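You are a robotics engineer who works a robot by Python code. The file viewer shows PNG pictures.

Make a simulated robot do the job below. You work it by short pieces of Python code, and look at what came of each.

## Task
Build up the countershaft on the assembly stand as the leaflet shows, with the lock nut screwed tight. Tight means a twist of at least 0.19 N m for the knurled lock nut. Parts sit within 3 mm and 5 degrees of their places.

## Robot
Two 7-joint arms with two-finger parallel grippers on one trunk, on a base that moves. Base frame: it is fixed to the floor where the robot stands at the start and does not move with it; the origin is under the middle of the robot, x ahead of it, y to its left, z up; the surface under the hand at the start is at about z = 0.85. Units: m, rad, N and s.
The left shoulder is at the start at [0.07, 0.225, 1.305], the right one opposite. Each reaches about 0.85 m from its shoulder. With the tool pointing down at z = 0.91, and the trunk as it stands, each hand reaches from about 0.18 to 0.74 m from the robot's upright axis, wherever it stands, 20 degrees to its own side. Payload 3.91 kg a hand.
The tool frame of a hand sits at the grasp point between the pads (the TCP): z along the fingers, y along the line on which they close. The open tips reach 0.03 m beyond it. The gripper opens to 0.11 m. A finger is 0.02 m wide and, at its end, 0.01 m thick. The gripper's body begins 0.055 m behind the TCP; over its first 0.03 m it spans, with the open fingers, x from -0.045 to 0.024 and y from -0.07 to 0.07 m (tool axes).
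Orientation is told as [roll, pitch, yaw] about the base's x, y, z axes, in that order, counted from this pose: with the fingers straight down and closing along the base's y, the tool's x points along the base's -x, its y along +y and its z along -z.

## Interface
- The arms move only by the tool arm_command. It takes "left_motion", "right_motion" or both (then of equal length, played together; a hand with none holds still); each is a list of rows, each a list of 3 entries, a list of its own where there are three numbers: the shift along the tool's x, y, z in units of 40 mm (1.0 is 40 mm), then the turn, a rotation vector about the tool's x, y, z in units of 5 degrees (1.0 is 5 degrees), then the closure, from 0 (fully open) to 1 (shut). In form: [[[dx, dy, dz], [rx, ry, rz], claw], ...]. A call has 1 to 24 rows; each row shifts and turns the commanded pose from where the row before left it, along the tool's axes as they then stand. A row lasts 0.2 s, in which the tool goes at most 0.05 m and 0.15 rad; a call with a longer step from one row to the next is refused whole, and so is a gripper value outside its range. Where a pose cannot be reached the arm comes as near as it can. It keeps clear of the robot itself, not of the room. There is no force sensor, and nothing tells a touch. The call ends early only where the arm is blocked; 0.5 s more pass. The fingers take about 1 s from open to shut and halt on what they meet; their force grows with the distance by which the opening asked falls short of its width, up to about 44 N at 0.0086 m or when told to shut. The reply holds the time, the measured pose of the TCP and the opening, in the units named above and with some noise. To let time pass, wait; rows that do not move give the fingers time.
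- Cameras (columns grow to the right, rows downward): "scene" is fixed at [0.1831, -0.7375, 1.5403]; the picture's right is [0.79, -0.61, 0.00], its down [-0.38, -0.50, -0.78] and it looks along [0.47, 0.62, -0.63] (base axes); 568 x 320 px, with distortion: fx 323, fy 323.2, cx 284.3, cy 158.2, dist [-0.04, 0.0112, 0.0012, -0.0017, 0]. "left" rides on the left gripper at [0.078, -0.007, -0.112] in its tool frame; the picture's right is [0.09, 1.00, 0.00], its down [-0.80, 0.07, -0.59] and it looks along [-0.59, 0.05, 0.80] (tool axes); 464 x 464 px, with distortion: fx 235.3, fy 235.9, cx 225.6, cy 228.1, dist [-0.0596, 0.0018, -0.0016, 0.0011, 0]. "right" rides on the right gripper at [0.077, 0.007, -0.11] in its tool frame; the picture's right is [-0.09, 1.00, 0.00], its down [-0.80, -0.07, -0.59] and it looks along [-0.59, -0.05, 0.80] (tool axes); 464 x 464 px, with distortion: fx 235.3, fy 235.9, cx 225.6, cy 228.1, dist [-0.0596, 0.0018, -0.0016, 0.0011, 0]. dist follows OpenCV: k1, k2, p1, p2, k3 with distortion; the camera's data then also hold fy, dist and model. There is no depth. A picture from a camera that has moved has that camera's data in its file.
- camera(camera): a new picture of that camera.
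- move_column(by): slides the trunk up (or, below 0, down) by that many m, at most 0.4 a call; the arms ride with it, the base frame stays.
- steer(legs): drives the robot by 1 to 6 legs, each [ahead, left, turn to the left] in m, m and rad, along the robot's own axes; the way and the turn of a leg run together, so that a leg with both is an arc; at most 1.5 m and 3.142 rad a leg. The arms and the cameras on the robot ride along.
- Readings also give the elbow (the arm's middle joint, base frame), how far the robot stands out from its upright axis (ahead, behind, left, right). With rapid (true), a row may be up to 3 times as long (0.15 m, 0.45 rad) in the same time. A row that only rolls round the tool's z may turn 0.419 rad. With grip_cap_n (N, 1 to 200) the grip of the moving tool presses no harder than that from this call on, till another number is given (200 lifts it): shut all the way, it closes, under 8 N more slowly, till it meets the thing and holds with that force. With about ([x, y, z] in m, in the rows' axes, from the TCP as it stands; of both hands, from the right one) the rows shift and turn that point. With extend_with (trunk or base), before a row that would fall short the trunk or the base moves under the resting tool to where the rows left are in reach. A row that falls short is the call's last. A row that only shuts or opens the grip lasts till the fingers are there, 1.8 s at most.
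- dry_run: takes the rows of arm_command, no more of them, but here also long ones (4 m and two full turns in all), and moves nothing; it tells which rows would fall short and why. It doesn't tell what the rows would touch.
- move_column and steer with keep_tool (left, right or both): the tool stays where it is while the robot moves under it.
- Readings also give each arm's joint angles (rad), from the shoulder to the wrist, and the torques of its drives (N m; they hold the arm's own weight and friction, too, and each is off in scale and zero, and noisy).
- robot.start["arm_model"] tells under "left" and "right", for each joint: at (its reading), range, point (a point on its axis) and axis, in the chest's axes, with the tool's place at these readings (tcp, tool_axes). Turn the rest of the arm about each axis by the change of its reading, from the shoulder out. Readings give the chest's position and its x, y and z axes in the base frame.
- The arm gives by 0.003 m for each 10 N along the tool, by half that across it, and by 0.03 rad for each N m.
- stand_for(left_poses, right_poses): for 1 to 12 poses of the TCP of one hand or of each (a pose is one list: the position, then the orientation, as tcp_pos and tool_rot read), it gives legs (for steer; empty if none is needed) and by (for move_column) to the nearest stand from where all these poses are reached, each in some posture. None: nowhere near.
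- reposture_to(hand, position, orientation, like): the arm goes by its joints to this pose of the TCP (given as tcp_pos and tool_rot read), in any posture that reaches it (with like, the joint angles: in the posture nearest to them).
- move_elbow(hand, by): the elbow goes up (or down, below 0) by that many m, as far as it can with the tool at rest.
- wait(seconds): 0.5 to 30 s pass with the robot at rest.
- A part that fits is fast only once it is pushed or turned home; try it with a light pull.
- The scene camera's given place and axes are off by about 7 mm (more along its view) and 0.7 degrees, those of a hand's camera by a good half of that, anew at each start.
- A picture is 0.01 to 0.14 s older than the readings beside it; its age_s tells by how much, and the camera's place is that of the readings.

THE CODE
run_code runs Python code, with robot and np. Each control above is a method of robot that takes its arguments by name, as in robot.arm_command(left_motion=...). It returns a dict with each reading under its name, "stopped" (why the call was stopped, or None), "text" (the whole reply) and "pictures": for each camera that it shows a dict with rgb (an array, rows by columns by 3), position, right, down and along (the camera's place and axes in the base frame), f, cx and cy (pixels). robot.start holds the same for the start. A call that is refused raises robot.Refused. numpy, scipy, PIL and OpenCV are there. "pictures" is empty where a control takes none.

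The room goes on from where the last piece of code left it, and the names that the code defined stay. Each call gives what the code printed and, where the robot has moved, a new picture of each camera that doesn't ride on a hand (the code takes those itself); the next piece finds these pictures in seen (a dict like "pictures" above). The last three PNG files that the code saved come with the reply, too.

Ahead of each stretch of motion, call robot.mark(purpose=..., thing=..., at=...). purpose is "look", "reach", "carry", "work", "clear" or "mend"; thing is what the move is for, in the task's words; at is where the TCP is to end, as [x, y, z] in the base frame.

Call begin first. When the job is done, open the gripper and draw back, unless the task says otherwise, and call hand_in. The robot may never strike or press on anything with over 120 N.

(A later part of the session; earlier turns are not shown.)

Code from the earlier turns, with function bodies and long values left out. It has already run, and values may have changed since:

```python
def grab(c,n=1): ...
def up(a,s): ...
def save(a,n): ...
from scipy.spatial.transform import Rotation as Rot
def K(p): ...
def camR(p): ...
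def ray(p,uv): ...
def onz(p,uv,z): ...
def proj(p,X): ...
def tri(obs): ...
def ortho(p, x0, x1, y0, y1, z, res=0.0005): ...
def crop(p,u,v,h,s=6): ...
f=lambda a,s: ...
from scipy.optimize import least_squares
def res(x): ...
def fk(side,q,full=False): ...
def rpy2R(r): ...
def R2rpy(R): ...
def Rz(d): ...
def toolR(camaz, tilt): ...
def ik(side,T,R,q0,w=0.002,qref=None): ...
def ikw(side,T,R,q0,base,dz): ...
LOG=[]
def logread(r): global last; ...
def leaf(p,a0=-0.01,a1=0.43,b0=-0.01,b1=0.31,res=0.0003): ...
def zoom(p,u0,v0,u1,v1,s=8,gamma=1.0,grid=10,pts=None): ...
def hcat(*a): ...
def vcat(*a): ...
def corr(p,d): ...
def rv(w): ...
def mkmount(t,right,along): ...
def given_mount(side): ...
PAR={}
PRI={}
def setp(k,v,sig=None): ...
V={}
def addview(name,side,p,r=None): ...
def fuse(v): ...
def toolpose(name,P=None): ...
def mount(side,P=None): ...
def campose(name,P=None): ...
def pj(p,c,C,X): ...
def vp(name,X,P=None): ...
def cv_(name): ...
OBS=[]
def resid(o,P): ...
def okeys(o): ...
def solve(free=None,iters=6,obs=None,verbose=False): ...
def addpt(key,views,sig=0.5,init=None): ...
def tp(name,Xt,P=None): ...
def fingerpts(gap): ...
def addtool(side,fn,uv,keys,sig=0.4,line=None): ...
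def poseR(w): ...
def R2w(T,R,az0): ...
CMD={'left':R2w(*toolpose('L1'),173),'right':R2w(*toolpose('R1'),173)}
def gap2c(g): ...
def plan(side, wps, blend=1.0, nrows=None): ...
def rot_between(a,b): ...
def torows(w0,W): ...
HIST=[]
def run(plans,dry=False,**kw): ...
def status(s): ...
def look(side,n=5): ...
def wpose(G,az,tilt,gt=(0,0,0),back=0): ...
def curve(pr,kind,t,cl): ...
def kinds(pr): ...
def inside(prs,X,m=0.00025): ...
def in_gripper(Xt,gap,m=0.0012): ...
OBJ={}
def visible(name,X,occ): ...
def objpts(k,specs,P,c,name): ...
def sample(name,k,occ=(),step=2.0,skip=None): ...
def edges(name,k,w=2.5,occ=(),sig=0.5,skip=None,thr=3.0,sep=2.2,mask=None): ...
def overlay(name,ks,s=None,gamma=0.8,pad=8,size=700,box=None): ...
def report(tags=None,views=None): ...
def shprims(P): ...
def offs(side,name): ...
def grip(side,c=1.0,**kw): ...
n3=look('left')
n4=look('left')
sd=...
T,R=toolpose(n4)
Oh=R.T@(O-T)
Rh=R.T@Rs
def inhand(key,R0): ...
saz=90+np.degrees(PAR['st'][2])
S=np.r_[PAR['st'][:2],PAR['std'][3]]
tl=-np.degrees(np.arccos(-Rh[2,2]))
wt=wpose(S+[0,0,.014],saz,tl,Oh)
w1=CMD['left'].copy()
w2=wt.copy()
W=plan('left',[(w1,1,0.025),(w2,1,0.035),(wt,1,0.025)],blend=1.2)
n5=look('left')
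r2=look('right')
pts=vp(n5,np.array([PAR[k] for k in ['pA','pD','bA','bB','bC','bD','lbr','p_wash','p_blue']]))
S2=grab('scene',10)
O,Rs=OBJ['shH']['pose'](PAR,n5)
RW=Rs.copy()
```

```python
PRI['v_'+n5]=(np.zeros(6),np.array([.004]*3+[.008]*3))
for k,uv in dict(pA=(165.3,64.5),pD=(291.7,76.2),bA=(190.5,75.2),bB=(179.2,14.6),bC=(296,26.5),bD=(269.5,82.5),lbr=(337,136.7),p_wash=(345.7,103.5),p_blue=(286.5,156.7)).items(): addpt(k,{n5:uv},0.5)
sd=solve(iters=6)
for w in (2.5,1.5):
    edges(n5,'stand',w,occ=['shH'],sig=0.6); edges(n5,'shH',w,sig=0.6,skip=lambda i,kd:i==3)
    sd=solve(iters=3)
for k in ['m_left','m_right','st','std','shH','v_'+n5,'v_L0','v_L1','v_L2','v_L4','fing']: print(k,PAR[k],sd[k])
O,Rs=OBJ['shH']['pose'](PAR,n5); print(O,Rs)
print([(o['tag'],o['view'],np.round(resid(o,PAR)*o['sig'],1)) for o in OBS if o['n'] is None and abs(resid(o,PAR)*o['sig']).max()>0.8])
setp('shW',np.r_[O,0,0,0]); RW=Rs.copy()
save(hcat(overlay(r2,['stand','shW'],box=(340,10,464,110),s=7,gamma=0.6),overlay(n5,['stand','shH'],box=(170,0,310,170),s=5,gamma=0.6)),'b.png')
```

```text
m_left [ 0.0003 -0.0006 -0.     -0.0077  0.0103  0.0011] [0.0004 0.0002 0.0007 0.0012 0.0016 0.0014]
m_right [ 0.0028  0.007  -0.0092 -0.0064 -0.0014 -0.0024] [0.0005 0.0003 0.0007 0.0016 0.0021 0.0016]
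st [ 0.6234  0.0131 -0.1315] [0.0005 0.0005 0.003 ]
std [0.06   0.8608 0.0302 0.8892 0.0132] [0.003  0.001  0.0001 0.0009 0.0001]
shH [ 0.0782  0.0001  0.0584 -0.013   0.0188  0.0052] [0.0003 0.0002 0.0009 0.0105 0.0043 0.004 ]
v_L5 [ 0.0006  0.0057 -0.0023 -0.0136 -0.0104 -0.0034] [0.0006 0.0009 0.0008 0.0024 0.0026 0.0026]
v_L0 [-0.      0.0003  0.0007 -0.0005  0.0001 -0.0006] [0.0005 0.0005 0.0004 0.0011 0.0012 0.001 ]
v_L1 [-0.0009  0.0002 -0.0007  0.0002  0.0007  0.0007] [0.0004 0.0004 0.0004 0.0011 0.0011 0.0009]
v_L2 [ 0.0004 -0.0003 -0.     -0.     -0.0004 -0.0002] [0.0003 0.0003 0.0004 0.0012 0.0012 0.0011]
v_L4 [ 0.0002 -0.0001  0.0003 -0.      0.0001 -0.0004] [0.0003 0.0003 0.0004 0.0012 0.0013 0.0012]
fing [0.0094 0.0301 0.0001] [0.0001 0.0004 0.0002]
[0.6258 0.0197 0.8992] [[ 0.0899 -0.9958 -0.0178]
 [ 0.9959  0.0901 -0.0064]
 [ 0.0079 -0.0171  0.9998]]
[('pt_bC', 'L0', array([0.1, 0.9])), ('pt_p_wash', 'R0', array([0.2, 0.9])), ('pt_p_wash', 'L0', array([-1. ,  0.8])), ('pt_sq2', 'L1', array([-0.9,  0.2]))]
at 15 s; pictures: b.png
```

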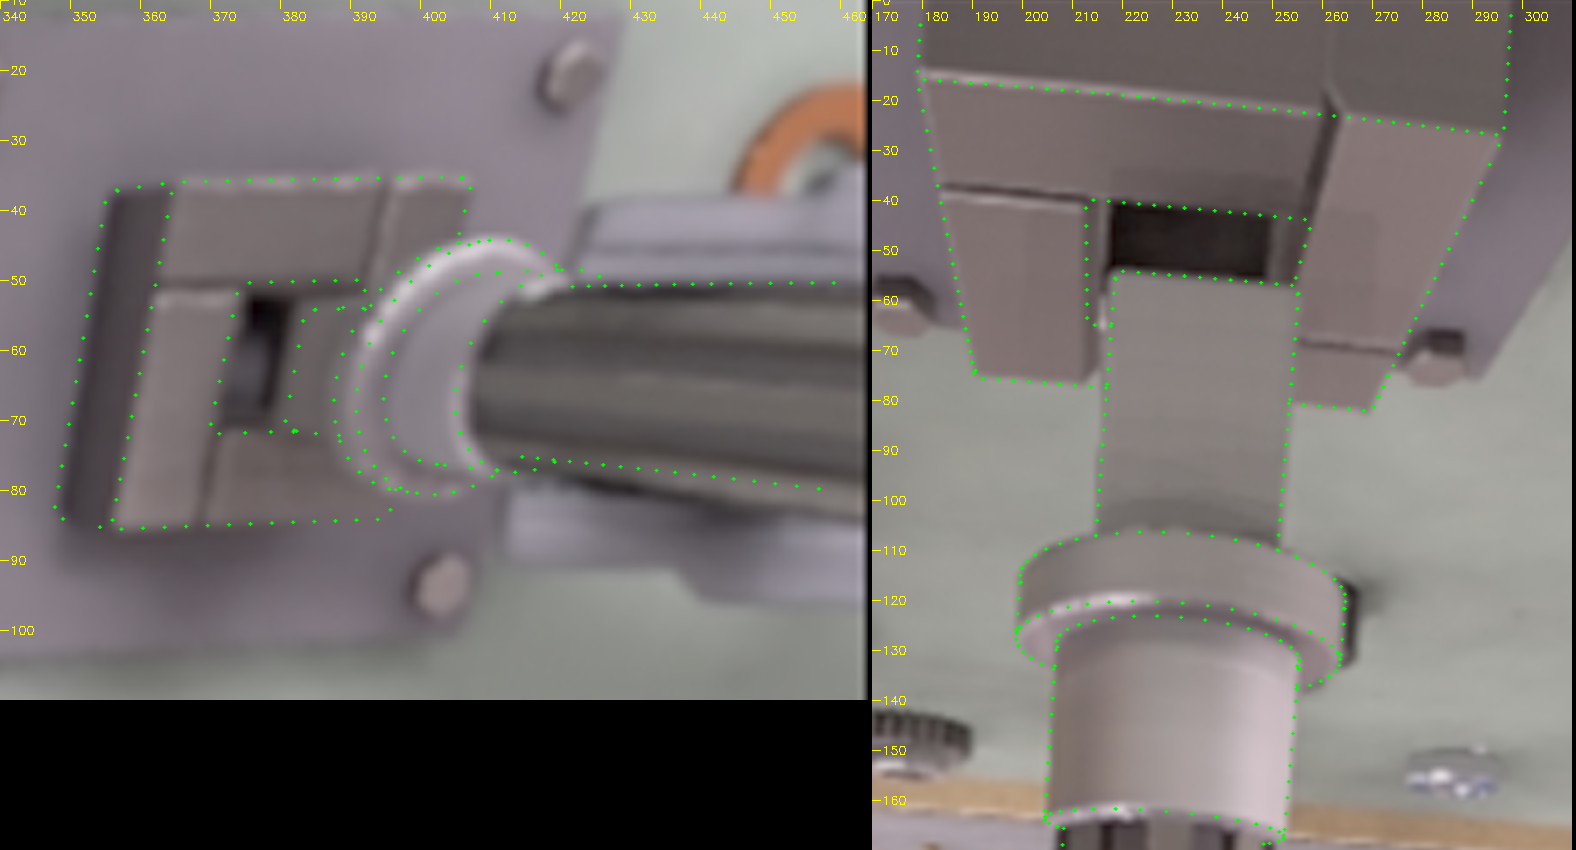

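```python
PRI['sh'][0][7]=.0138;PAR['sh'][7]=.0138
def crossobj(k,src,name):
    o=OBJ[k]; OBJ[name]=dict(pose=lambda P,v:o['pose'](P,src),prims=o['prims'],keys=o['keys']+['v_'+src])
crossobj('shH',n5,'shX')
for w in (2.5,1.5,1.5):
    edges(r2,'stand',w,occ=['shX'],sig=0.6,sep=1.8); edges(r2,'shX',w,sig=0.7,sep=1.8)
    sd=solve(iters=3)
report(views=[n5,r2])
for k in ['m_left','m_right','st','std','shH','sh','v_'+n5,'v_'+r2]: print(k,PAR[k],sd[k])
O,Rs=OBJ['shH']['pose'](PAR,n5); print(O,Rs)
save(hcat(overlay(r2,['stand','shX'],box=(340,10,464,110),s=7,gamma=0.6),overlay('S2',['stand','shX'],box=(225,75,280,175),s=8,gamma=0.6)),'b.png')
for l in LOG:
    if l[0]=='left':
        print(l[2].T@(l[3]-l[1]),Rot.from_matrix(l[2].T@l[4]).as_rotvec())
for nm in V:
    if V[nm]['side']=='left':
        t,A=fk('left',V[nm]['q']); h=[x for x in [robot.start,last]+HIST if list(x['left_tcp_pos'])==list(V[nm]['T'])]
        if h:
            Cx=np.array(h[0]['chest axes']).T; print(nm,(Cx@t+h[0]['chest position']-V[nm]['T0'])*1e3,Rot.from_matrix(Cx@A@V[nm]['R0'].T).as_rotvec()*1e3,V[nm]['p']['age_s'])
```

```text
L5 stand 173 mad 0.32 out 0.02;  L5 shH 200 mad 0.31 out 0.06;  R2 stand 117 mad 0.12 out 0.02;  R2 shX 113 mad 0.27 out 0.07;
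m_left [ 0.0005 -0.0007 -0.0003 -0.0077  0.0102  0.    ] [0.0004 0.0002 0.0006 0.0012 0.0016 0.0014]
m_right [ 0.0032  0.007  -0.0094 -0.006  -0.0033 -0.0029] [0.0004 0.0003 0.0007 0.0015 0.0018 0.0016]
st [ 0.6234  0.013  -0.1286] [0.0005 0.0004 0.0026]
std [0.06   0.8613 0.0302 0.8896 0.0131] [0.003  0.001  0.0001 0.0009 0.0001]
shH [ 0.0784 -0.0001  0.0599 -0.0057  0.0146  0.0052] [0.0003 0.0002 0.0007 0.0088 0.0037 0.0038]
sh [0.0105 0.0321 0.0393 0.0201 0.0607 0.0151 0.1676 0.0136 0.192  0.0101 0.2074 0.0088] [0.     0.0001 0.0001 0.0001 0.0002 0.0001 0.0004 0.0001 0.003  0.0002 0.0004 0.0003]
v_L5 [ 0.0011  0.0053 -0.0019 -0.0148 -0.007  -0.0028] [0.0005 0.0009 0.0008 0.0023 0.0024 0.0025]
v_R2 [-0.0001  0.0001 -0.0005 -0.0004 -0.0009  0.    ] [0.0004 0.0005 0.0005 0.0011 0.0011 0.0012]
[0.6258 0.018  0.8988] [[ 0.0958 -0.9953 -0.0103]
 [ 0.9954  0.0959 -0.0015]
 [ 0.0025 -0.0102  0.9999]]
[ 0.0784 -0.0064 -0.1109] [-0.512  -0.4686  1.4289]
[ 0.0793 -0.0077 -0.1122] [-0.5119 -0.4713  1.4298]
[ 0.08   -0.0087 -0.1115] [-0.5137 -0.4691  1.4288]
[ 0.0799 -0.0086 -0.1115] [-0.5122 -0.4705  1.4285]
[ 0.08   -0.0086 -0.1115] [-0.5122 -0.4705  1.4283]
[ 0.0799 -0.0086 -0.1115] [-0.5121 -0.4704  1.4284]
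[ 0.0773 -0.0077 -0.1107] [-0.5174 -0.4699  1.4296]
[ 0.0772 -0.0088 -0.1108] [-0.5143 -0.469   1.4261]
[ 0.0771 -0.0066 -0.1109] [-0.5137 -0.4714  1.4284]
[ 0.0785 -0.0077 -0.1131] [-0.5138 -0.4718  1.4269]
L0 [-4.7427  1.0907  4.2714] [-0.8296 -3.0669  1.8508] 0.048
L2 [-3.6448  0.6758  4.0921] [ 0.8128 -6.5278 -1.0347] 0.039
L3 [-4.3671  0.4055  1.4397] [-0.1866 -2.8973 -0.0303] 0.02
L4 [-2.875   1.0772  3.6592] [ 0.3362 -2.8715 -0.3715] 0.034
L5 [-4.5582  0.3014  2.2266] [ 1.3153 -3.8417 -0.7718] 0.043
at 15 s; pictures: b.png
```

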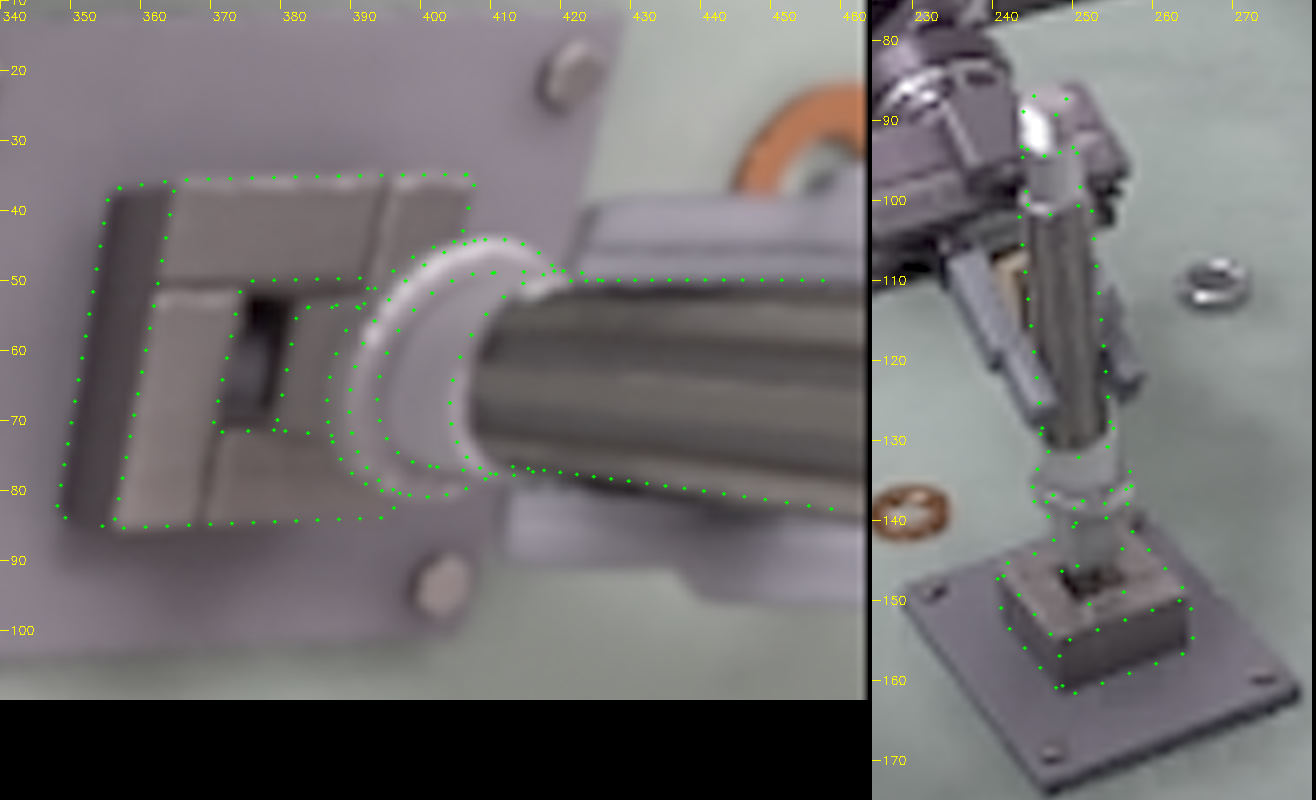

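```python
def jac(side,q,heading=-0.12):
    T,A,pts,axs=fk(side,q,True); B=rv([0,0,heading]); return np.vstack([B@np.cross(axs,T-pts).T,B@axs.T])
for s in ('left','right'): setp('dq_'+s,np.zeros(7),.005)
def toolpose(name,P=None):
    P=P or PAR; v=V[name]
    if 'J' not in v: v['J']=jac(v['side'],v['q'],0 if name in('L0','R0') else -0.12)
    d=P['v_'+name]+v['J']@P['dq_'+v['side']]; return v['T0']+d[:3], rv(d[3:])@v['R0']
def okeys(o):
    s=V[o['view']]['side']; k=set(o['keys'])|{'m_'+s}|({'v_'+o['view'],'dq_'+s} if s!='scene' else set())
    return k|{'dq_'+V[x[2:]]['side'] for x in k if x.startswith('v_')}
PRI['v_'+n5]=(np.zeros(6),np.array([.0012]*3+[.003]*3))
sd=solve(iters=4)
for k in ['m_left','m_right','dq_left','dq_right','st','std','shH','v_'+n5,'v_L0','v_L1','v_L2']: print(k,PAR[k],sd[k])
O,Rs=OBJ['shH']['pose'](PAR,n5); print(O,Rs)
def moved(side,name,O,dO,dR):
    # commanded pose that shifts the held point O by dO and turns by dR (world), from the pose of view name
    T,R=toolpose(name); Tn=O+dO+dR@(T-O); w=R2w_near(CMD[side][:3]+Tn-T,dR@poseR(CMD[side]),CMD[side]); return w
def R2w_near(T,R,w0):
    s=least_squares(lambda a:Rot.from_matrix(poseR([0,0,0,*a])@R.T).as_rotvec(),w0[3:6]); return np.r_[T,s.x]
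dR=Rz(90+np.degrees(PAR['st'][2]))@Rs.T; dv=Rot.from_matrix(dR).as_rotvec(); print(dv)
S=np.r_[PAR['st'][:2],PAR['std'][3]]
w=moved('left',n5,O,S+[0,0,.0015]-O,rv(dv*0.8)); print(w-CMD['left'])
r=run({'left':plan('left',[(w,1,0.006)])})
n6=look('left'); r3=look('right')
PAR['v_'+n6][:]=PAR['v_'+n5]; PRI['v_'+n6]=(PAR['v_'+n5].copy(),np.array([.0012]*3+[.003]*3))
crossobj('shH',n6,'shX6')
for w_ in (3,2,1.5):
    edges(n6,'stand',w_,occ=['shH'],sig=0.6); edges(n6,'shH',w_,sig=0.6,skip=lambda i,kd:i==3)
    edges(r3,'stand',w_,occ=['shX6'],sig=0.6,sep=1.8); edges(r3,'shX6',w_,sig=0.7,sep=1.8)
    solve(free=['v_'+n6,'v_'+r3,'shH'],iters=3)
O,Rs=OBJ['shH']['pose'](PAR,n6); print(O-S,Rs)
save(hcat(overlay(r3,['stand','shX6'],box=(340,10,464,110),s=7,gamma=0.6),overlay(n6,['stand','shH'],box=(170,0,310,170),s=5,gamma=0.6)),'b.png')
```

```text
m_left [ 0.0009 -0.0009 -0.001  -0.0097  0.0091  0.0007] [0.0004 0.0003 0.0006 0.0015 0.002  0.0021]
m_right [ 0.0033  0.0069 -0.0103 -0.0082 -0.0017 -0.0019] [0.0005 0.0004 0.0007 0.0021 0.0028 0.0024]
dq_left [ 0.0018 -0.0024  0.0027 -0.0036 -0.001   0.0056 -0.0013] [0.0026 0.0031 0.0028 0.003  0.0031 0.0024 0.0029]
dq_right [ 0.0026  0.0008 -0.0022  0.0008 -0.0018 -0.0046 -0.0021] [0.0035 0.0038 0.0035 0.0035 0.0038 0.0032 0.004 ]
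st [ 0.6241  0.0102 -0.1287] [0.0011 0.0012 0.003 ]
std [0.06   0.8635 0.0302 0.8918 0.0131] [0.003  0.0011 0.0001 0.0011 0.0001]
shH [ 0.0785  0.0002  0.0592 -0.0101  0.0127  0.0062] [0.0004 0.0002 0.0007 0.0088 0.0039 0.0041]
v_L5 [ 0.0002  0.002  -0.0014 -0.0079 -0.004  -0.0004] [0.0007 0.0008 0.0008 0.0022 0.0024 0.0023]
v_L0 [-0.0003  0.0004  0.0003 -0.0003  0.0011  0.0005] [0.0005 0.0005 0.0005 0.0011 0.0012 0.001 ]
v_L1 [-0.0005  0.0001 -0.0006  0.0005  0.0002  0.0007] [0.0004 0.0005 0.0004 0.0011 0.0012 0.0009]
v_L2 [ 0.0004 -0.0003  0.0001  0.0002 -0.0003 -0.0005] [0.0004 0.0004 0.0004 0.0012 0.0012 0.0011]
[0.6265 0.0152 0.901 ] [[ 0.0938 -0.9955 -0.0127]
 [ 0.9956  0.0938 -0.0029]
 [ 0.0041 -0.0124  0.9999]]
[-0.0027  0.0127 -0.0347]
[-0.001  -0.0048 -0.0077 -0.5876 -0.2017  1.1503]
left t 15.8 cmd [  0.6247   0.0221   0.9917  81.7033 -60.895    1.1503] err mm [-0.1  0.5 -0.2] [-1.1  0.8  0.8] rot mrad [-1.  2. -2.] [-1.  5.  1.] gap 0.0275 
   q [1.358, 1.066, -1.895, 1.906, -0.361, 0.515, 0.866] tau [15.13, -0.52, 16.39, 2.5, 3.99, 1.67, 0.23] elb [0.481, 0.4481, 1.2643] chest z 1.3065
[-0.001  -0.0006  0.0028] [[ 0.1142 -0.9935  0.0021]
 [ 0.9934  0.1142 -0.0041]
 [ 0.0038  0.0026  1.    ]]
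at 16 s; pictures: scene, b.png
```

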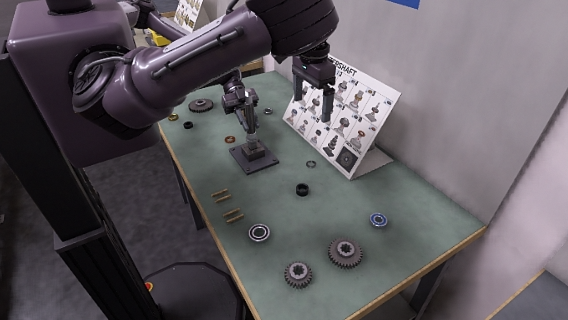

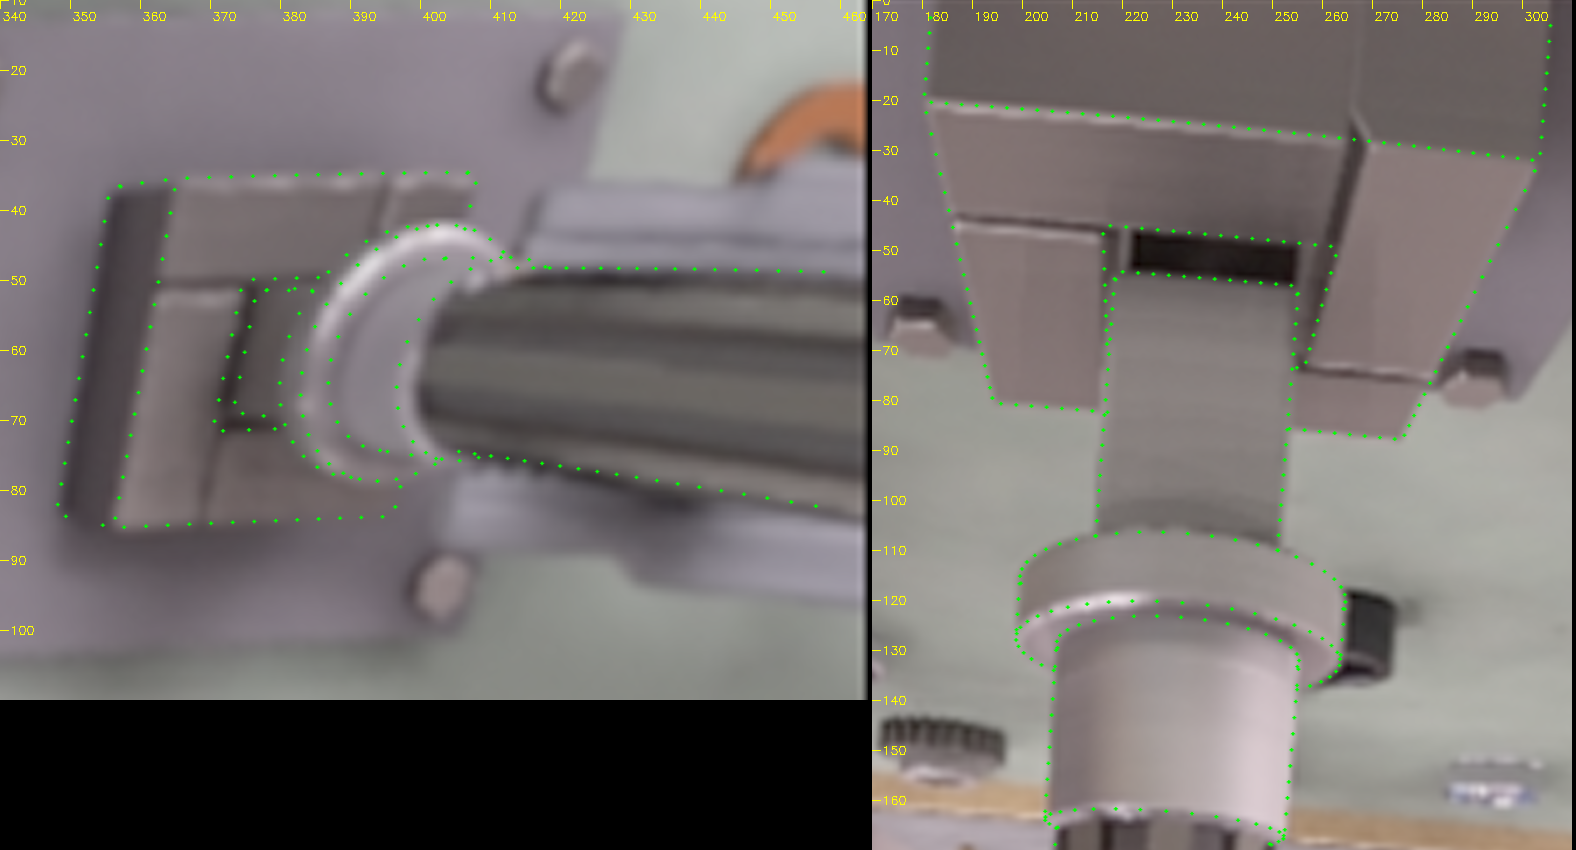

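```python
def shifted(side,d): 
    w=CMD[side].copy(); w[:3]+=d; return w
def relook(side,prev,n=5):
    nm=look(side,n); PAR['v_'+nm][:]=PAR['v_'+prev]; PRI['v_'+nm]=(0.7*PAR['v_'+prev],np.array([.0012]*3+[.003]*3)); return nm
w1=shifted('left',[.0009,.0005,-.002]); w2=shifted('left',[.0009,.0005,-.012])
r=run({'left':plan('left',[(w1,1,0.004),(w2,1,0.005)],blend=0.3)})
n7=relook('left',n6)
for w_ in (3,2,1.5):
    edges(n7,'stand',w_,occ=['shH'],sig=0.6); edges(n7,'shH',w_,sig=0.6,skip=lambda i,kd:i==3)
    solve(free=['v_'+n7],iters=3)
O,Rs=OBJ['shH']['pose'](PAR,n7); print(O-S,Rs); report(views=[n7])
ok=(O-S)[2]<-0.007
if ok:
    r=run({'left':plan('left',[(shifted('left',[0,0,-0.0295-(O-S)[2]]),1,0.007)])})
    n8=relook('left',n7)
    for w_ in (4,2,1.5):
        edges(n8,'stand',w_,occ=['shH'],sig=0.6); edges(n8,'shH',w_,sig=0.6,skip=lambda i,kd:i==3)
        solve(free=['v_'+n8],iters=3)
    O,Rs=OBJ['shH']['pose'](PAR,n8); print(O-S,Rs); report(views=[n8])
save(hcat(*[overlay(n,['stand','shH'],box=(160,0,320,190),s=5,gamma=0.6) for n in ([n7,n8] if ok else [n7])]),'b.png')
```

```text
left t 17.5 cmd [  0.6256   0.0226   0.9797  81.7033 -60.895    1.1503] err mm [-0.7  1.2 -0.1] [-0.2 -0.4  0.5] rot mrad [ 8. -1. -0.] [4. 0. 4.] gap 0.0275 
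   q [1.337, 1.051, -1.899, 1.885, -0.351, 0.508, 0.85] tau [15.35, -0.73, 16.78, 3.39, 4.02, 2.07, 0.36] elb [0.4834, 0.4456, 1.2635] chest z 1.3065
[ 0.0003  0.0009 -0.0085] [[ 0.1145 -0.9934 -0.0053]
 [ 0.9934  0.1146 -0.0066]
 [ 0.0072 -0.0045  1.    ]]
  L7 stand 198 mad 0.39 out 0.06;  L7 shH 178 mad 0.43 out 0.08;
left t 18.7 cmd [  0.6256   0.0226   0.9587  81.7033 -60.895    1.1503] err mm [-0.6  2.   1.1] [-2.2 -0.8  1.9] rot mrad [ 5. -4.  5.] [ 2. -3.  5.] gap 0.0275 
   q [1.292, 1.023, -1.908, 1.841, -0.319, 0.508, 0.819] tau [14.46, -1.0, 14.85, 3.56, 3.3, 1.86, 0.4] elb [0.4883, 0.4391, 1.2516] chest z 1.306
[-0.0003 -0.0022 -0.0286] [[ 0.1082 -0.9941 -0.0032]
 [ 0.9941  0.1082  0.0074]
 [-0.007  -0.004   1.    ]]
  L8 stand 214 mad 0.51 out 0.17;  L8 shH 139 mad 0.39 out 0.06;
at 19 s; pictures: scene, b.png
```

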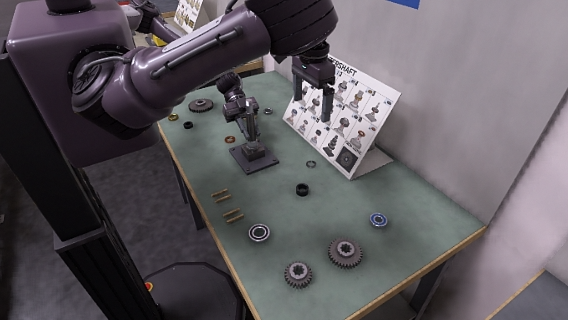

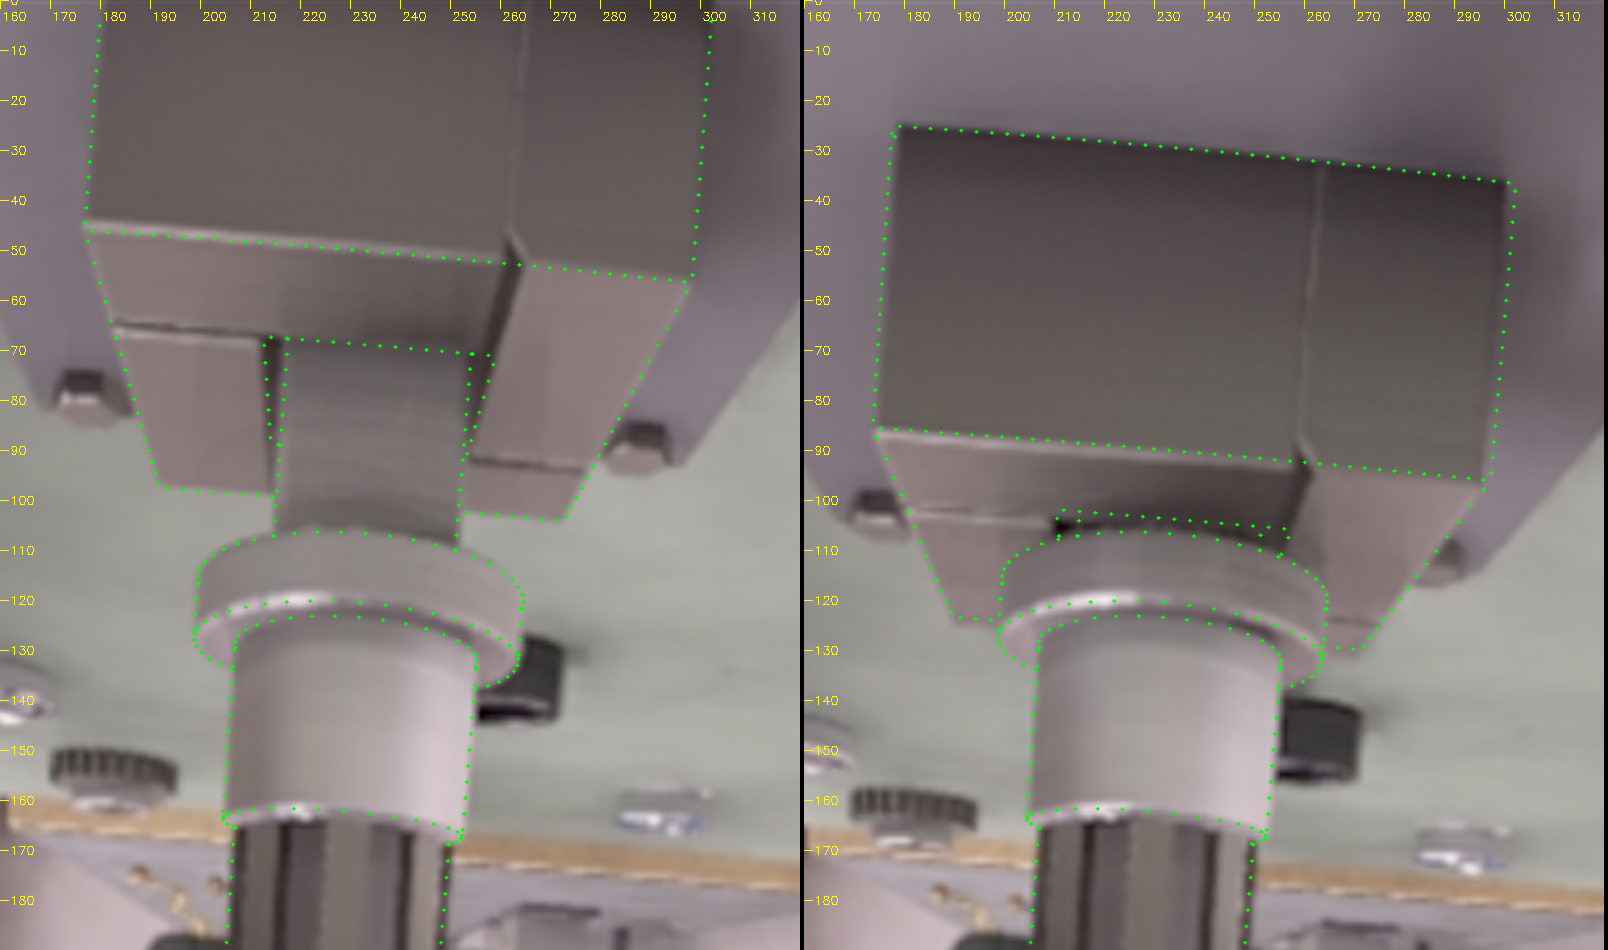

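```python
robot.mark(purpose='work',thing='shaft',at=list(CMD['left'][:3]-[0,0,0.004]))
r=run({'left':plan('left',[(shifted('left',[0,0,-0.005]),1,0.003)])})
n9=relook('left',n8)
setp('shH2',PAR['shH'],[.002,.002,.002,.02,.02,.02]); OBJ['shH2']=dict(pose=inhand('shH2',Rh),prims=shprims,keys=['shH2','sh'])
for w_ in (5,3,2,1.5):
    edges(n9,'stand',w_,occ=['shH2'],sig=0.6); edges(n9,'shH2',w_,sig=0.6,skip=lambda i,kd:i==3)
    solve(free=['v_'+n9,'shH2'],iters=3)
O,Rs=OBJ['shH2']['pose'](PAR,n9); print(O-S,Rs); report(views=[n9])
save(hcat(*[zoom(V[n]['p'],160,0,320,190,5,0.6) for n in [n8,n9]]),'b.png')
```

```text
left t 19.5 cmd [  0.6256   0.0226   0.9537  81.7033 -60.895    1.1503] err mm [-0.7  2.3  5.7] [-2.6 -0.3  4.9] rot mrad [ 1. -6.  0.] [-3. -5.  3.] gap 0.0275 
   q [1.286, 1.019, -1.906, 1.831, -0.318, 0.517, 0.813] tau [11.33, -0.58, 10.24, 1.03, 1.23, 0.52, 0.24] elb [0.4896, 0.4395, 1.2526] chest z 1.3065
[-0.0005 -0.0027 -0.0295] [[ 0.1069 -0.9943 -0.0024]
 [ 0.9943  0.1069 -0.0019]
 [ 0.0021 -0.0022  1.    ]]
  L9 stand 202 mad 0.34 out 0.10;  L9 shH2 136 mad 0.36 out 0.06;
at 20 s; pictures: scene, b.png
```

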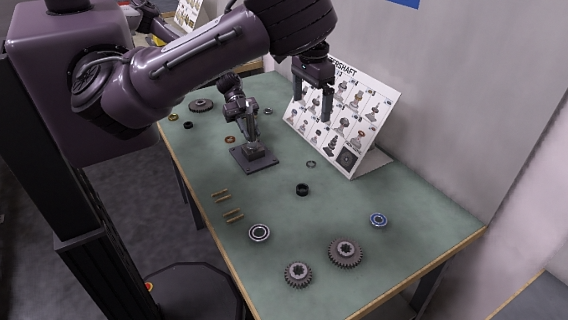

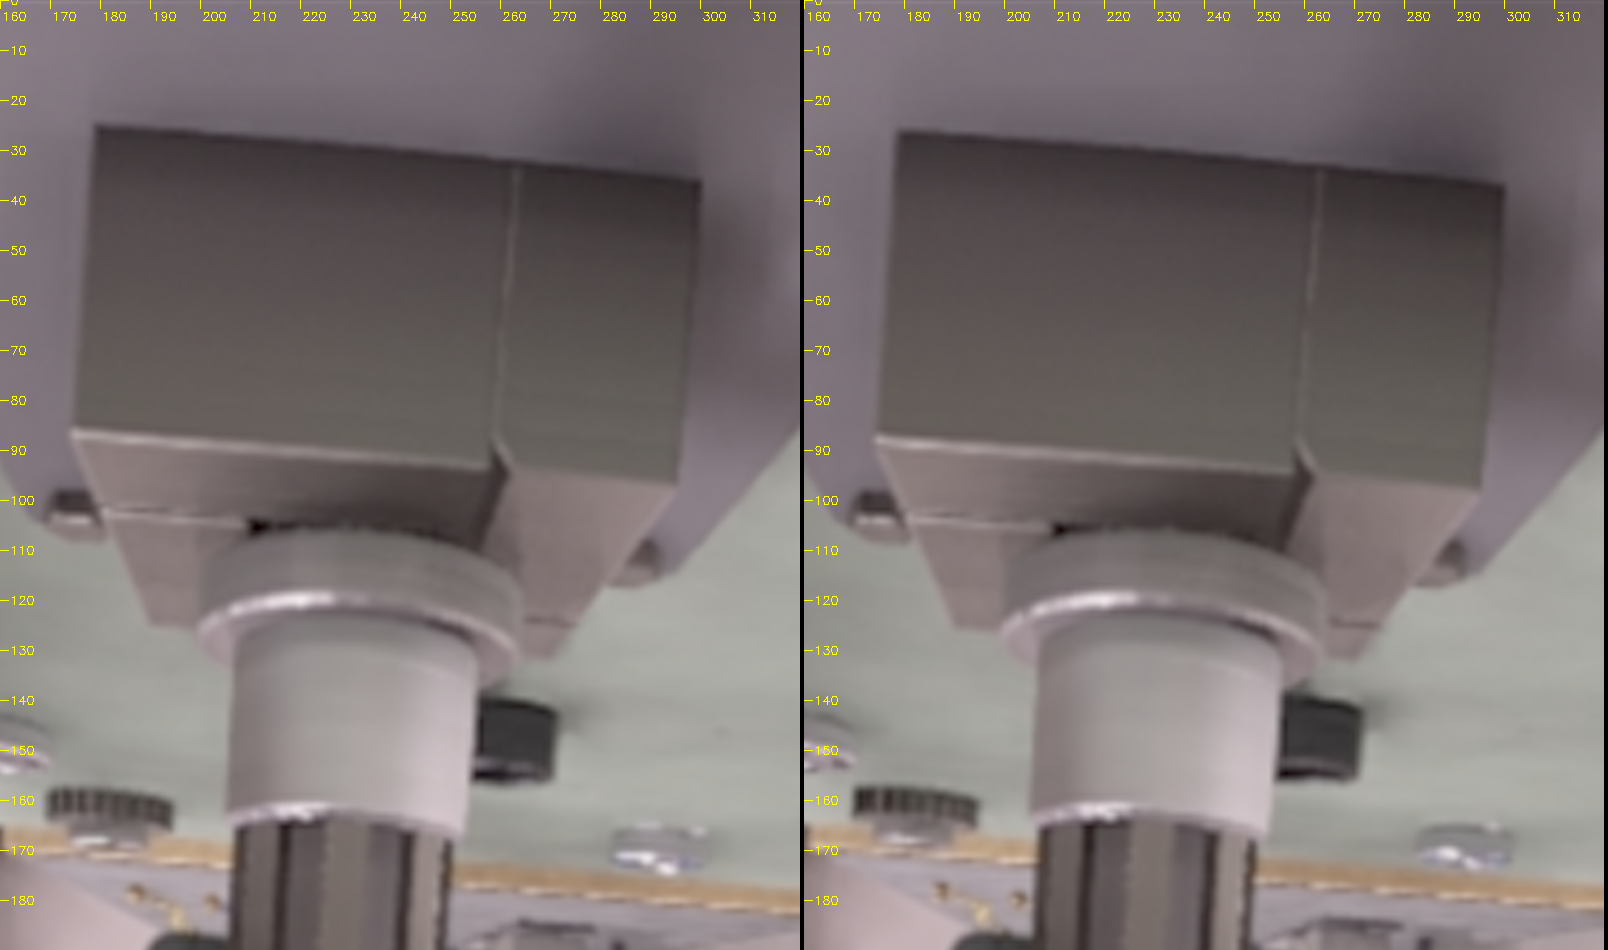

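```python
PAR['tz'][:]=0.851
def lowcorner(tilt): return np.array([-0.0094 if tilt>1 else 0,0,0.03])
def gpose(xy,zlow,az,tilt,dz=0):
    # the pads' lowest corner (tilted) or the tip's middle (upright) at xy, zlow
    return wpose([xy[0],xy[1],zlow+dz],az,tilt,lowcorner(tilt))
pb=tri([(cv_('R0'),f((314,207),2)),(cv_('S1'),f((778,697),3))]); pbr=onz(cv_('L0'),f((643,205),2),0.859); print(pb,pbr,PAR['p_cop'],PAR['p_wash'],PAR['w2'])
robot.mark(purpose='clear',thing='shaft',at=list(CMD['left'][:3]+[0.008,0.06,0.02]))
r=run({'left':np.array([np.r_[shifted('left',[0,0,0.004]),gap2c(0.045)],np.r_[shifted('left',[0,0,0.004]),gap2c(0.06)]])})
w1=shifted('left',[0.009,0.06,0.012]); w2=np.array([0.60,0.25,1.01,50,-15,0]); w3=gpose(pbr,0.853,0,50,0.045)
WL=plan('left',[(w1,gap2c(0.066),0.025),(w2,None,0.04),(w3,gap2c(0.066),0.04)],blend=[1.0,4])
wr=gpose(pb[0],0.853,390,50,0.045); wm=(CMD['right']+wr)/2; wm[2]+=0.03; wm[4]=10
WR=plan('right',[(wm,None,0.04),(wr,gap2c(0.08),0.04)],blend=6)
print(len(WL),len(WR),run({'left':WL,'right':WR},dry=True))
def sim(side,W):
    q=np.array(last[side+'_joint angles']); out=[]
    for w in W:
        q,e,el=ikw(side,w[:3],poseR(w),q,(0.2,0,-6.9),0); out.append(np.r_[q,e,el])
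    return np.array(out)
print(np.round(sim('left',WL)[::4],2));print(np.round(sim('right',WR)[::4],2))
```

```text
(array([ 0.4547, -0.2721,  0.8644]), [array([-0. ,  0.1]), array([-0.1,  0. ])]) [0.5087 0.4272 0.859 ] [0.612  0.1489 0.853 ] [ 0.7521 -0.1421  0.8555] [0.756  0.4376 0.8529]
left t 21.2 cmd [  0.6256   0.0226   0.9577  81.7033 -60.895    1.1503] err mm [ 0.5  1.  -0.1] [-0.5 -0.9  0.5] rot mrad [5. 3. 2.] [2. 4. 1.] gap 0.0603 
   q [1.286, 1.016, -1.906, 1.826, -0.323, 0.52, 0.819] tau [11.93, -0.12, 11.35, 1.08, 1.59, 0.71, 0.31] elb [0.49, 0.4371, 1.2493] chest z 1.3054
21 30 right hand would fall short: row 11, 12, 13, 14, 15 (row 11: joint 4, 5 at its end (1 is at the shoulder); short by 0.025 m and 0.279 rad; another posture of the arm reaches the last pose; with extend_with the robot looks for a place from which the rows are in reach)
[[ 1.1   1.05 -1.65  1.8  -0.48  0.53  0.73  0.    0.47  0.45  1.23]
 [ 1.22  1.19 -1.54  1.82 -1.    0.54  0.45  0.    0.45  0.47  1.26]
 [ 1.71  1.25 -1.94  1.98 -1.28  0.31  0.2   0.    0.44  0.48  1.31]
 [ 1.52  1.5  -1.75  2.26 -1.39 -0.22 -0.1   0.    0.37  0.51  1.3 ]
 [ 0.61  2.   -1.51  2.45 -0.25 -0.62 -1.07  0.    0.27  0.5   1.39]
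 [-0.04  1.84 -1.67  2.15  1.05 -0.23 -1.78  0.    0.33  0.51  1.37]]
[[ 2.3   0.57 -2.17  1.79 -1.28  0.56  2.62  0.    0.43 -0.4   1.47]
 [ 2.33  0.59 -2.24  1.91 -1.23  0.54  2.14  0.    0.42 -0.41  1.47]
 [ 2.32  0.62 -2.27  2.03 -1.24  0.45  1.68  0.    0.42 -0.42  1.47]
 [ 2.3   0.63 -2.28  2.19 -1.24  0.29  1.27  0.    0.42 -0.42  1.46]
 [ 2.23  0.64 -2.31  2.38 -1.25 -0.02  0.94  0.    0.43 -0.42  1.45]
 [ 1.82  0.83 -2.13  2.51 -1.47 -0.59  0.56  0.01  0.43 -0.47  1.35]
 [-0.65 -0.4   0.6   2.51 -1.16 -0.96 -2.7   0.02  0.1  -0.11  1.07]
 [-0.99  0.17  0.57  2.36 -0.97 -0.24 -2.82  0.    0.   -0.26  1.13]]
at 21 s; pictures: scene
```

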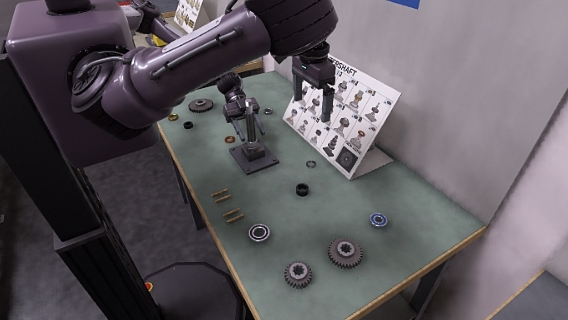

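```python
for azf,mid in [(415,[0.56,-0.33,0.98,310,0,0]),(415,[0.55,-0.36,0.97,330,0,0]),(425,[0.55,-0.36,0.97,340,5,0]),(405,[0.55,-0.36,0.97,330,0,0])]:
    wr=gpose(pb[0],0.853,azf,50,0.045)
    WR=plan('right',[(np.array(mid,float),None,0.04),(wr,gap2c(0.08),0.04)],blend=5)
    print(azf,mid,len(WR),run({'right':WR},dry=True))
    print(np.round(sim('right',WR)[-13::3],2))
print(run({'left':WL},dry=True))
```

```text
415 [0.56, -0.33, 0.98, 310, 0, 0] 34 every row is in reach
[[ 1.59  1.25 -1.92  2.27 -1.25 -0.41 -0.3   0.    0.32 -0.52  1.3 ]
 [ 1.05  1.5  -1.53  2.41 -0.93 -0.63 -0.95  0.    0.24 -0.53  1.29]
 [ 0.54  1.74 -1.38  2.45 -0.22 -0.47 -1.75  0.    0.19 -0.53  1.33]
 [ 0.17  1.81 -1.26  2.35  0.12 -0.07 -2.19  0.    0.2  -0.52  1.36]
 [-0.04  1.79 -1.12  2.22  0.15  0.28 -2.41  0.    0.22 -0.53  1.35]]
415 [0.55, -0.36, 0.97, 330, 0, 0] 34 every row is in reach
[[ 1.62  1.29 -1.91  2.17 -1.26 -0.27 -0.45  0.    0.31 -0.52  1.3 ]
 [ 1.13  1.5  -1.55  2.32 -1.03 -0.47 -0.99  0.    0.24 -0.53  1.29]
 [ 0.65  1.74 -1.39  2.41 -0.39 -0.41 -1.69  0.    0.19 -0.53  1.33]
 [ 0.24  1.82 -1.29  2.35  0.05 -0.06 -2.18  0.    0.2  -0.52  1.36]
 [-0.02  1.79 -1.14  2.22  0.14  0.28 -2.41  0.    0.22 -0.53  1.35]]
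425 [0.55, -0.36, 0.97, 340, 5, 0] 35 every row is in reach
[[ 1.53  1.35 -1.82  2.21 -1.23 -0.33 -0.63  0.    0.29 -0.53  1.3 ]
 [ 1.02  1.57 -1.46  2.33 -0.91 -0.43 -1.23  0.    0.23 -0.53  1.3 ]
 [ 0.6   1.76 -1.35  2.37 -0.36 -0.27 -1.85  0.    0.19 -0.53  1.34]
 [ 0.26  1.81 -1.23  2.29 -0.07  0.08 -2.26  0.    0.2  -0.52  1.36]
 [ 0.    1.76 -1.04  2.16 -0.05  0.41 -2.5   0.    0.22 -0.53  1.35]]
405 [0.55, -0.36, 0.97, 330, 0, 0] 33 every row is in reach
[[ 1.72  1.24 -1.99  2.14 -1.28 -0.2  -0.29  0.    0.32 -0.52  1.31]
 [ 1.3   1.43 -1.66  2.29 -1.14 -0.45 -0.76  0.    0.26 -0.53  1.29]
 [ 0.74  1.7  -1.42  2.42 -0.5  -0.52 -1.49  0.    0.2  -0.53  1.32]
 [ 0.25  1.81 -1.35  2.39  0.13 -0.21 -2.1   0.    0.2  -0.52  1.36]
 [-0.04  1.79 -1.23  2.27  0.31  0.15 -2.35  0.    0.21 -0.53  1.35]]
every row is in reach
at 21 s; pictures: scene
```

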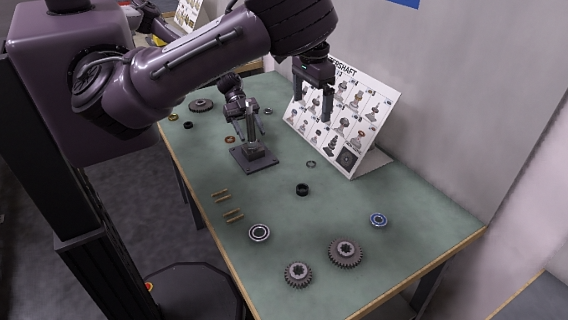

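```python
robot.mark(purpose='reach',thing='big bearing',at=list(gpose(pb[0],0.853,405,50)[:3]))
WR=plan('right',[(np.array([0.54,-0.345,0.975,340,4,0]),gap2c(0.09),0.04)])
WL=plan('left',[(w1,gap2c(0.066),0.025),(w2,None,0.04),(w3,gap2c(0.066),0.04)],blend=[1.0,4],nrows=len(WR))
print(len(WL),len(WR))
r=run({'left':WL,'right':WR})
ra=look('right'); la=look('left')
wr=gpose(pb[0],0.853,405,50,0.045)
WR=plan('right',[(wr,gap2c(0.08),0.04)]); t=run({'right':WR},dry=True); print(t)
if t.startswith('every'):
    r=run({'right':WR}); rb=look('right')
    save(hcat(up(V[ra]['img'][:280],2),up(V[rb]['img'][:280],2)),'a.png')
save(up(V[la]['img'][:280],2),'b.png'); print(ra,la,rb)
```

```text
23 23
left t 26.8 cmd [ 0.4918  0.4272  0.9245  0.     50.      0.    ] err mm [-1.8 -0.7 -0.5] [-3.7 -0.  -1.4] rot mrad [-3. -0.  2.] [-5.  1. -2.] gap 0.0654 
   q [1.337, 2.307, -2.522, 2.197, 0.332, -0.028, -2.084] tau [-3.1, 1.19, 6.86, 1.87, 1.68, 0.44, 0.3] elb [0.1331, 0.4639, 1.3329] chest z 1.3059
right t 26.8 cmd [  0.54   -0.345   0.975 340.      4.      0.   ] err mm [-3.7 -0.2  0.3] [-5.3 -0.8  2.1] rot mrad [-2.  5.  0.] [-4.  4.  0.] gap 0.0912 
   q [1.922, 1.23, -2.217, 2.155, -1.218, -0.134, -0.469] tau [11.1, -3.3, 6.08, 0.09, 0.12, -0.05, -0.04] elb [0.3198, -0.5221, 1.3311] chest z 1.3059
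every row is in reach
right t 29.7 cmd [  0.4428  -0.2841   0.9245 405.      50.       0.    ] err mm [-5.  -0.5  0.6] [-4.8 -3.7 -1.7] rot mrad [-3.  1. -1.] [-2. -2. -4.] gap 0.08 
   q [1.082, 1.84, -2.194, 2.285, 0.033, 0.166, -2.47] tau [1.08, 5.69, 3.19, 4.59, 0.92, 0.65, -0.1] elb [0.1475, -0.5161, 1.3248] chest z 1.3059
R4 L10 R5
at 30 s; pictures: scene, a.png, b.png
```

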